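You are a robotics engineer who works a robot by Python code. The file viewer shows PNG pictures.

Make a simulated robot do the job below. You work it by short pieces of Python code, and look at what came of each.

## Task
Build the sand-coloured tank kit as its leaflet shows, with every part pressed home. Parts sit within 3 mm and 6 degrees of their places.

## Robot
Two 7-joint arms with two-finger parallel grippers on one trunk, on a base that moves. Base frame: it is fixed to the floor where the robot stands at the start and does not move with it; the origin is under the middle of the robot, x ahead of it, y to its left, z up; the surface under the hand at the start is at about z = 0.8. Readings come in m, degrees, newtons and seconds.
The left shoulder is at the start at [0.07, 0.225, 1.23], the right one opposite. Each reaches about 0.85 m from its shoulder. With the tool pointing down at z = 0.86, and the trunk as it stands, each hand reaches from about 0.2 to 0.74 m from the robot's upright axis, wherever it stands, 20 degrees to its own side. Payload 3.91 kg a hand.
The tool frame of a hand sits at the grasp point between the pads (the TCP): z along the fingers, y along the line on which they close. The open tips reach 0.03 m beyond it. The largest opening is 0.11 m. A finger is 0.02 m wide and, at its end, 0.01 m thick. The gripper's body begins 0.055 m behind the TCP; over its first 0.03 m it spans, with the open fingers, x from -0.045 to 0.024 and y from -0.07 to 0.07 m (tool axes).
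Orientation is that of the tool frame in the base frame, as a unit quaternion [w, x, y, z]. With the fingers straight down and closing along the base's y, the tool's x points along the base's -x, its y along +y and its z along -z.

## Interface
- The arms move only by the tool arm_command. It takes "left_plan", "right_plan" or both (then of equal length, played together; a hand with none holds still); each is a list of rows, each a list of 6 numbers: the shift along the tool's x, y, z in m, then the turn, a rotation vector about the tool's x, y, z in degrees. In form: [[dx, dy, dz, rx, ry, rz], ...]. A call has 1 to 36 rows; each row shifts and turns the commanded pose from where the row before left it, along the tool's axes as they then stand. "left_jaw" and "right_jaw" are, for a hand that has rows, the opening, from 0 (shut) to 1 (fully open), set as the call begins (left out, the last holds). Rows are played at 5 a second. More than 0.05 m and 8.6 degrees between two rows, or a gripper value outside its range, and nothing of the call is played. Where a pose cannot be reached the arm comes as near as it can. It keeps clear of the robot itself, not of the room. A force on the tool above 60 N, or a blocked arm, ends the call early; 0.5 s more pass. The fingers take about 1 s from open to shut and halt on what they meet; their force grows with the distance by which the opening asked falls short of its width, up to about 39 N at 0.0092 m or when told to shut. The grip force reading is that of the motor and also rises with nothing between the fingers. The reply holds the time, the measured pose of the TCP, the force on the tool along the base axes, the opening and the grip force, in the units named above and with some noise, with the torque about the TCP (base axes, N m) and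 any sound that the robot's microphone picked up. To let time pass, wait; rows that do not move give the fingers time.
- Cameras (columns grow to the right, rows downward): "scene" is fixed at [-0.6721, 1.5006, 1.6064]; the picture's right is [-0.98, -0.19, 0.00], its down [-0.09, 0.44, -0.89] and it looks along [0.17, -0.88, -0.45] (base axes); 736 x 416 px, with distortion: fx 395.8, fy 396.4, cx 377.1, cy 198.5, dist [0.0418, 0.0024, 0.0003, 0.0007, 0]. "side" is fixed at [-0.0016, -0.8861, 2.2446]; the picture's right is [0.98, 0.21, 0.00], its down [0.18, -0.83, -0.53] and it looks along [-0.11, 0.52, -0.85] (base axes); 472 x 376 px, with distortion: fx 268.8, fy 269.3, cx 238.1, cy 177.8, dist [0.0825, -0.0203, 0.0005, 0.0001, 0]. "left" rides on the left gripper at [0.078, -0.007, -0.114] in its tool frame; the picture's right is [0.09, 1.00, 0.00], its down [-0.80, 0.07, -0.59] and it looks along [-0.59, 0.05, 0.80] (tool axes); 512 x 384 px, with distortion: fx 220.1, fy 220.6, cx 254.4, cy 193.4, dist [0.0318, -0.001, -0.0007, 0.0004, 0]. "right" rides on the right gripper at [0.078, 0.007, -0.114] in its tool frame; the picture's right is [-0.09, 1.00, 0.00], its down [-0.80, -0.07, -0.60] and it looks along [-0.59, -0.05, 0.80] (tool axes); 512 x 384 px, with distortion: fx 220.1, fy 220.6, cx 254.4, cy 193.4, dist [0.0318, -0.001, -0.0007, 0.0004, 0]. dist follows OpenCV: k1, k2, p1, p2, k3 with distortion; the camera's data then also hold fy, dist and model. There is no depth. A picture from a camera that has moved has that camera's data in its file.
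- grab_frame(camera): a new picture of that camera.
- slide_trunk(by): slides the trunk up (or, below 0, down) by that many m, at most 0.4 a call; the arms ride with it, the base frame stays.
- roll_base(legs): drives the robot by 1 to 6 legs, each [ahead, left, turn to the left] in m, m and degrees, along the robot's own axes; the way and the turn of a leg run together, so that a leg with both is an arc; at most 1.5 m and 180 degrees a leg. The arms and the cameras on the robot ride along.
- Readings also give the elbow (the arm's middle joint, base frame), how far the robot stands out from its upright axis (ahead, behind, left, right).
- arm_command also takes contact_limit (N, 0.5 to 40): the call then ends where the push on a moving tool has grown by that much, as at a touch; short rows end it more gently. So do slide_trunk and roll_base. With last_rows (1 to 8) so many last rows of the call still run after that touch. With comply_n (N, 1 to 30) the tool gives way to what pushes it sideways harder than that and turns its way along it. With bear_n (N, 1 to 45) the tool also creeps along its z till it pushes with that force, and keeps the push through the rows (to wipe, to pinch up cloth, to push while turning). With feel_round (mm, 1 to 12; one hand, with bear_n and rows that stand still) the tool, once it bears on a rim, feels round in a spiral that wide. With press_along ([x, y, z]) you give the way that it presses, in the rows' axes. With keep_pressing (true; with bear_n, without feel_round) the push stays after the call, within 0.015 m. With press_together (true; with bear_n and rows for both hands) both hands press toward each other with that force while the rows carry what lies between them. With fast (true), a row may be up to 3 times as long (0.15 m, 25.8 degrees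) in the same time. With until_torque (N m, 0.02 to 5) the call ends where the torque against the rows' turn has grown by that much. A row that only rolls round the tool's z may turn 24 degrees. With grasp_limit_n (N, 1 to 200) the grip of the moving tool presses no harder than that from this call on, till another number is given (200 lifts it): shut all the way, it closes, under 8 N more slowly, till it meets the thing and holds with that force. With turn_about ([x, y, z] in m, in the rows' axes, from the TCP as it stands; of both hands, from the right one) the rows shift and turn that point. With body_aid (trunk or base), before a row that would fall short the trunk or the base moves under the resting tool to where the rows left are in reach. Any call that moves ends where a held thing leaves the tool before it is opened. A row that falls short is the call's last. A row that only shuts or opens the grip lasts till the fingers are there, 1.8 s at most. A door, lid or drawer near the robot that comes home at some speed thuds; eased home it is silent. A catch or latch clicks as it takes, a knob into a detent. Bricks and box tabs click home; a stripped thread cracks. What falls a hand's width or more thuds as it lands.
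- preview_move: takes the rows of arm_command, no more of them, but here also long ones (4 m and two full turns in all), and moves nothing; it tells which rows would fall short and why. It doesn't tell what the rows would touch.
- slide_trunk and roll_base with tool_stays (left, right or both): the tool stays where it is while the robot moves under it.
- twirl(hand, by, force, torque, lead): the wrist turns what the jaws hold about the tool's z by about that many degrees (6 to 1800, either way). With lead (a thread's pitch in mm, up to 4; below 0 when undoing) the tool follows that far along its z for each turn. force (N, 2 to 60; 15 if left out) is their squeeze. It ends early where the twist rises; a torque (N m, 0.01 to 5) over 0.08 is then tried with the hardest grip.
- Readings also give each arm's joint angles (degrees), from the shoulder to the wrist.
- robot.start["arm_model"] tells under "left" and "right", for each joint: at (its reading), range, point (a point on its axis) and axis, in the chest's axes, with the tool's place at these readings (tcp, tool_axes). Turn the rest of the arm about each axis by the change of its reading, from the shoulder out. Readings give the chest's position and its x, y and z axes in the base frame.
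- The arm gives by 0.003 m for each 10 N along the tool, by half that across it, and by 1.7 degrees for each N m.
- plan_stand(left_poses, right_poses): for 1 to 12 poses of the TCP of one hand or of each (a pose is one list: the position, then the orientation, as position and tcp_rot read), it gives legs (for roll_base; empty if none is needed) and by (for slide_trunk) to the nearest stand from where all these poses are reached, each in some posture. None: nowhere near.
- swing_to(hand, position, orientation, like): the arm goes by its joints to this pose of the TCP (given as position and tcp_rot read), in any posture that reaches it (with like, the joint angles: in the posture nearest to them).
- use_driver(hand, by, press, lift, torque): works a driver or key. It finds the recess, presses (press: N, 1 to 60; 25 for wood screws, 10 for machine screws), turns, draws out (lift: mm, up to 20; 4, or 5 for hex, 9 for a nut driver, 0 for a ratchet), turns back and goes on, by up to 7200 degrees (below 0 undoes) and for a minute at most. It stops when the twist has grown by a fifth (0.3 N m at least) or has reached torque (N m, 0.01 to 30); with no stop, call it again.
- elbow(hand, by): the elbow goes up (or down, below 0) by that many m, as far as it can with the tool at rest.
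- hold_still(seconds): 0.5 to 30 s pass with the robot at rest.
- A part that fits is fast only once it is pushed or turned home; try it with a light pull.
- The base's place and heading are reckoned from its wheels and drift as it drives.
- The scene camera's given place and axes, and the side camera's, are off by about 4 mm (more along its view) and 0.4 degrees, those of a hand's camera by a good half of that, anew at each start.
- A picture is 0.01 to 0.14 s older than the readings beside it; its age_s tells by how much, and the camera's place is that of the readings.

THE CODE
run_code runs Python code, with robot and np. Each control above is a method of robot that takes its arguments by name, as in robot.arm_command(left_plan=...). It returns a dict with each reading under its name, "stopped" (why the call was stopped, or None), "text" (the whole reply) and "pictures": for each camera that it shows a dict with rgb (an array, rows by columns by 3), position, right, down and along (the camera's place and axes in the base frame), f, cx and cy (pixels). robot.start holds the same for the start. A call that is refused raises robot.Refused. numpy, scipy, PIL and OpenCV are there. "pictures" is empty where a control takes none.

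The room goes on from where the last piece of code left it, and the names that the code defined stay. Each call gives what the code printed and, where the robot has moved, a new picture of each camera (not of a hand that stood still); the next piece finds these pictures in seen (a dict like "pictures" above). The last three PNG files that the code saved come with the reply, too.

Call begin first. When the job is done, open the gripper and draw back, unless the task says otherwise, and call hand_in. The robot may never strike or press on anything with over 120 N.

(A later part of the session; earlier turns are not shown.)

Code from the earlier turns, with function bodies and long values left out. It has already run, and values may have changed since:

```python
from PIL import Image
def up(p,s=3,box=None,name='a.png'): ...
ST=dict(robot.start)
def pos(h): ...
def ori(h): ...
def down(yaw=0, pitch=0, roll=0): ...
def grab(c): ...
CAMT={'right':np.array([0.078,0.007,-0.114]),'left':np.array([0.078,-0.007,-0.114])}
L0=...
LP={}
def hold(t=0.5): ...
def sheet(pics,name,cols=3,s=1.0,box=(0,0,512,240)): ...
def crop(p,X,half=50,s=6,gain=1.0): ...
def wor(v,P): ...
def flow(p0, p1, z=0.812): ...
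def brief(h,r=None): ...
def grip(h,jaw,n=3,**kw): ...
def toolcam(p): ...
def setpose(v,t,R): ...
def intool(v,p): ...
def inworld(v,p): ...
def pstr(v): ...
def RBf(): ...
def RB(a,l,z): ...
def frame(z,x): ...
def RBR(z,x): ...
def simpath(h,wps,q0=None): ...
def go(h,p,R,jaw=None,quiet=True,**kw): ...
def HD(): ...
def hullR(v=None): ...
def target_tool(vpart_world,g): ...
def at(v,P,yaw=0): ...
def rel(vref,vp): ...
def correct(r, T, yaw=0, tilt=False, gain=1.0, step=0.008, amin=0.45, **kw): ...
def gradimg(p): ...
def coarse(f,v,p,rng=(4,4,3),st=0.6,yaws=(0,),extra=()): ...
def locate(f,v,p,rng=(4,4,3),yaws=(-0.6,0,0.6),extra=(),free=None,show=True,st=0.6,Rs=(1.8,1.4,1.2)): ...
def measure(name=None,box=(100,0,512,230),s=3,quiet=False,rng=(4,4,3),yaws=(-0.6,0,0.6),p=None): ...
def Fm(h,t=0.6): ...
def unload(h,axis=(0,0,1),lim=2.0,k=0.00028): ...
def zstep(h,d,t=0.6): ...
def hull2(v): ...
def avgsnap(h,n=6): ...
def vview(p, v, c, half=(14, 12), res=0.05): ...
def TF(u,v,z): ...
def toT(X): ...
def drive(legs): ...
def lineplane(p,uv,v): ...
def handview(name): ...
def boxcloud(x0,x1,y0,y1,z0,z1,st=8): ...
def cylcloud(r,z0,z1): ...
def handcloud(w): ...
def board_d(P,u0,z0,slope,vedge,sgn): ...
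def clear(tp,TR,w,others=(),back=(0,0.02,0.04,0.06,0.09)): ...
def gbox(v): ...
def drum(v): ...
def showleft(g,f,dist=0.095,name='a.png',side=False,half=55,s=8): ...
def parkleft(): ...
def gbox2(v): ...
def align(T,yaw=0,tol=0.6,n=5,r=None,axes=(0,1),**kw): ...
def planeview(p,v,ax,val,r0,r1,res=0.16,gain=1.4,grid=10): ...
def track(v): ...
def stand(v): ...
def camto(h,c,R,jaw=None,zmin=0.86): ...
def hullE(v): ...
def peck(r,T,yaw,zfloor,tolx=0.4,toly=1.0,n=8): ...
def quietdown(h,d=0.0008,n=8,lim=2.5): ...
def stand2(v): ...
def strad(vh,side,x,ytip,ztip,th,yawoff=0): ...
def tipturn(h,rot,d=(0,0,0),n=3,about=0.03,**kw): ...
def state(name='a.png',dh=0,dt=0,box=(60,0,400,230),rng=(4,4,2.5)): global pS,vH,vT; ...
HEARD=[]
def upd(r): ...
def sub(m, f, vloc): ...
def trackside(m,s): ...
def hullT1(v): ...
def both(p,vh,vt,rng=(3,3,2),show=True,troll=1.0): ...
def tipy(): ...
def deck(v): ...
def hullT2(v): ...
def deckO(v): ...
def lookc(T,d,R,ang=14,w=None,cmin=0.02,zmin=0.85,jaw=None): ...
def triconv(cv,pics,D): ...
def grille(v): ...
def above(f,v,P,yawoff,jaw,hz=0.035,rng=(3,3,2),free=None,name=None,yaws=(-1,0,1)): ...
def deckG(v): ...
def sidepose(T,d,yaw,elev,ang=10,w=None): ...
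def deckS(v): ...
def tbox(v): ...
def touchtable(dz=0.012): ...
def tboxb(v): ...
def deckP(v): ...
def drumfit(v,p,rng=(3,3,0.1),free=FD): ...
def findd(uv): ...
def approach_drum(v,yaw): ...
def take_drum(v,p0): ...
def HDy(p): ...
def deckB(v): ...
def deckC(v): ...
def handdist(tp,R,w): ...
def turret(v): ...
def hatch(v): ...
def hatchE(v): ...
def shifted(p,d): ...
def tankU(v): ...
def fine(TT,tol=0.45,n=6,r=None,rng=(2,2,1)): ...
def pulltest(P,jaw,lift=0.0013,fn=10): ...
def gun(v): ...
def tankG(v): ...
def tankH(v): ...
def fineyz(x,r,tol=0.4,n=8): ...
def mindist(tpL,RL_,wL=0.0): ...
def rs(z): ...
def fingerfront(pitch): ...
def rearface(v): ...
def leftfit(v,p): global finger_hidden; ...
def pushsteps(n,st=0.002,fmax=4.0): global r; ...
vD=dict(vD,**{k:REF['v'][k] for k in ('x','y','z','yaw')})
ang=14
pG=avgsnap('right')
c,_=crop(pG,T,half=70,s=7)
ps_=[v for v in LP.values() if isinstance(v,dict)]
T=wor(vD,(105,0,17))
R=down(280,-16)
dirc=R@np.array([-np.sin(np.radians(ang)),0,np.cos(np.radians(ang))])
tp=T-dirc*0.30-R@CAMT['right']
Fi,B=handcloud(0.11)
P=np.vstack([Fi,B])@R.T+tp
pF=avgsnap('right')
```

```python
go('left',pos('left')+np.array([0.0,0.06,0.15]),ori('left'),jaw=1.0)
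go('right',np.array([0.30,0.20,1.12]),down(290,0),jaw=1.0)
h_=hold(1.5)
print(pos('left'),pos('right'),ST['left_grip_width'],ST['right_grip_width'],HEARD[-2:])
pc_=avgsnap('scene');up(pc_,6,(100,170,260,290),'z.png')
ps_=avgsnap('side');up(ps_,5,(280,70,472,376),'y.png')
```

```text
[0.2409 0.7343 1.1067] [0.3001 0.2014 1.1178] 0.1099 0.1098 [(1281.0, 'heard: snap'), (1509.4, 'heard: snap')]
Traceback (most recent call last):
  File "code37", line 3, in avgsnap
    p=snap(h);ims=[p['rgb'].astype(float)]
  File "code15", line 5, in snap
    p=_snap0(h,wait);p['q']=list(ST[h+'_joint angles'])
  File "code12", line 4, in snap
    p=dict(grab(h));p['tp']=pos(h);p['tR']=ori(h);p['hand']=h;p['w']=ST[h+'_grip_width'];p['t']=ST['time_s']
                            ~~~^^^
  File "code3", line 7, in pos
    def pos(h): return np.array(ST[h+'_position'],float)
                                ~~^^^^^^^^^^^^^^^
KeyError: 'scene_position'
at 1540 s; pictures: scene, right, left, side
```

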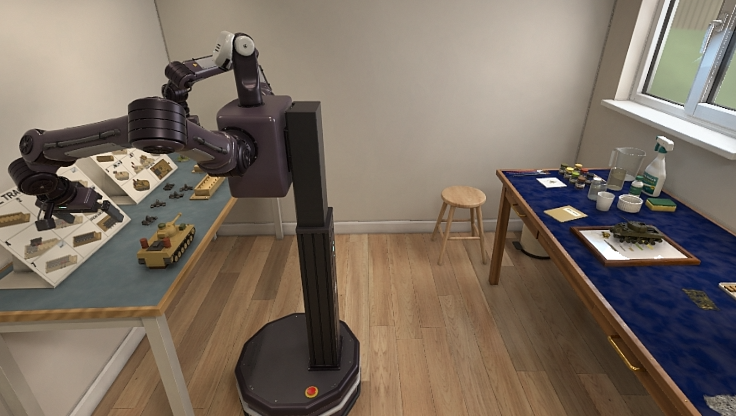

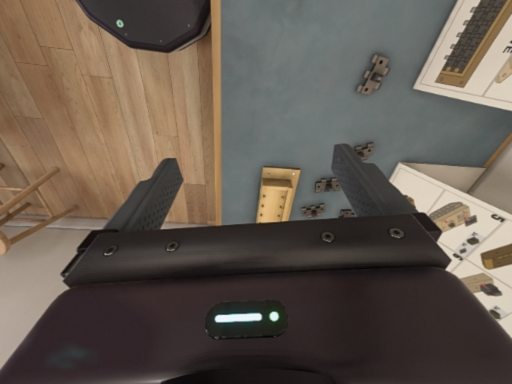

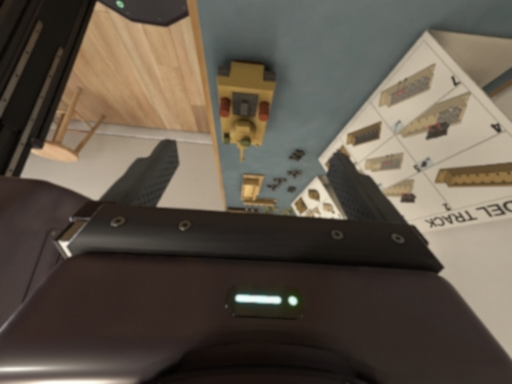

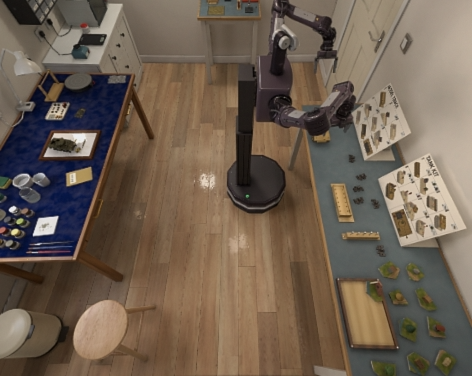

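```python
def av(cam,n=5): return np.round(np.mean([grab(cam)['rgb'].astype(float) for i in range(n)],0)).astype(np.uint8)
a=av('scene');b=av('side')
s0=robot.start['pictures']
up(np.hstack([s0['scene']['rgb'][120:320,0:260],a[120:320,0:260]]),3.5,None,'z.png')
up(np.hstack([s0['side']['rgb'][70:376,280:472],b[70:376,280:472]]),4,None,'y.png')
```

```text
at 1540 s; pictures: z.png, y.png
```

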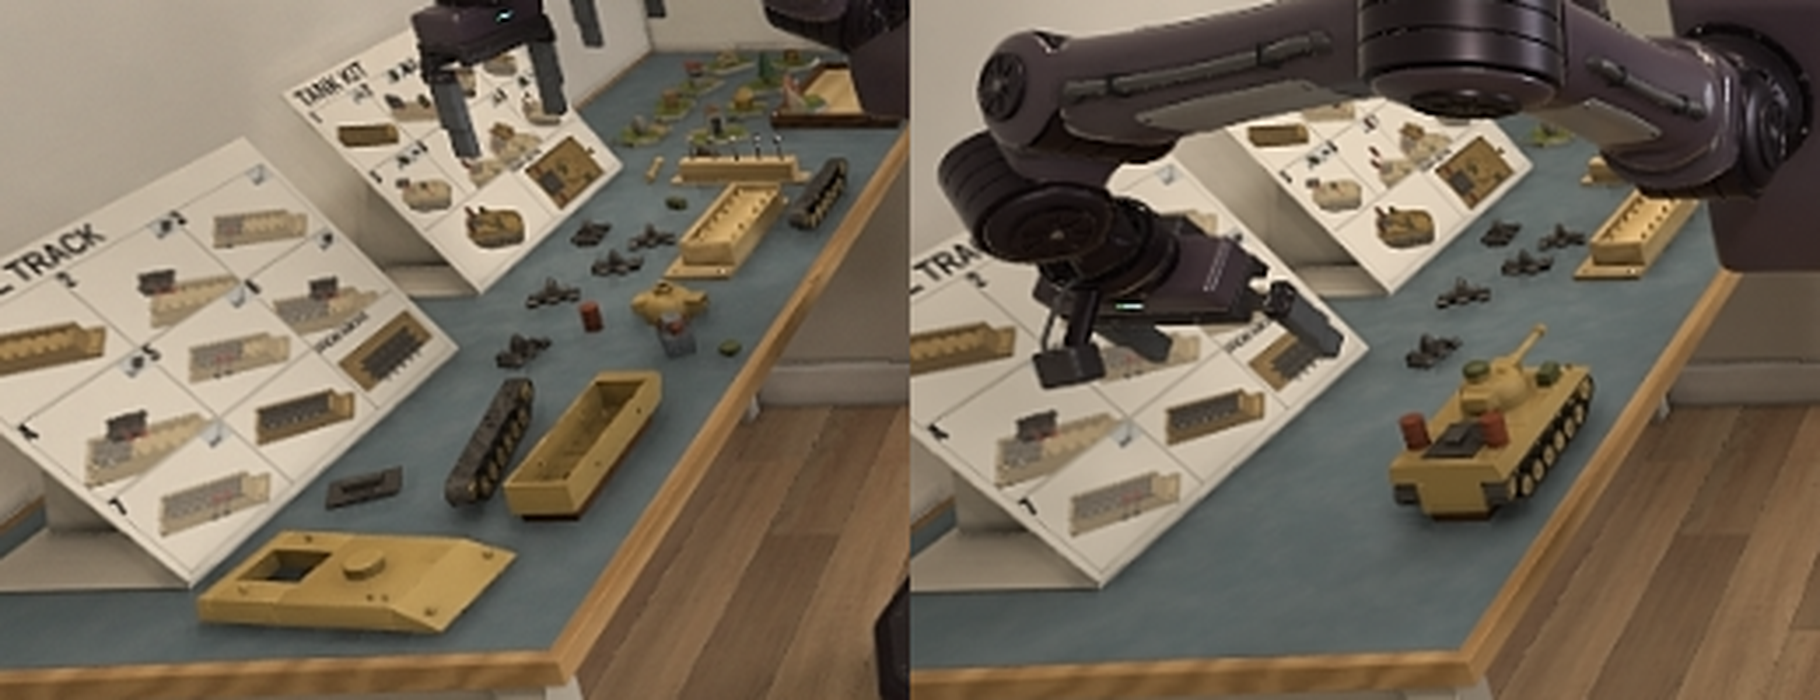

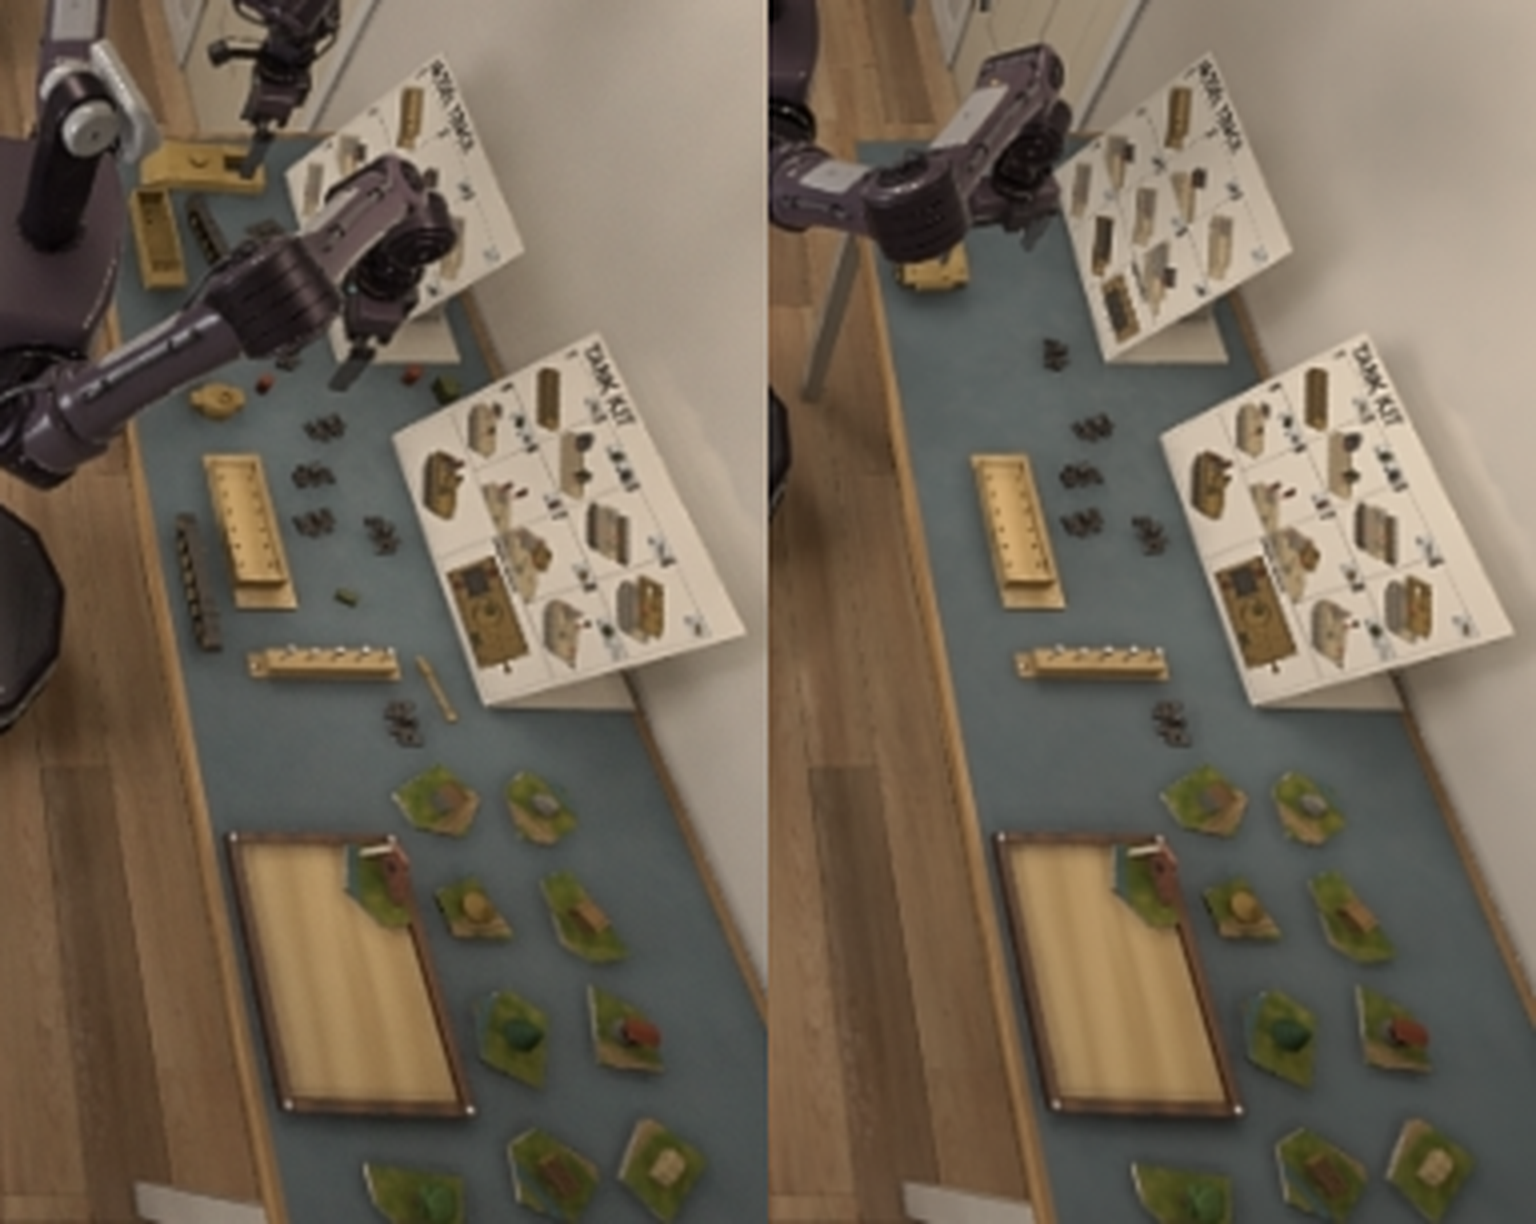

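Request:
hand_in()

```text
Handed in.
```

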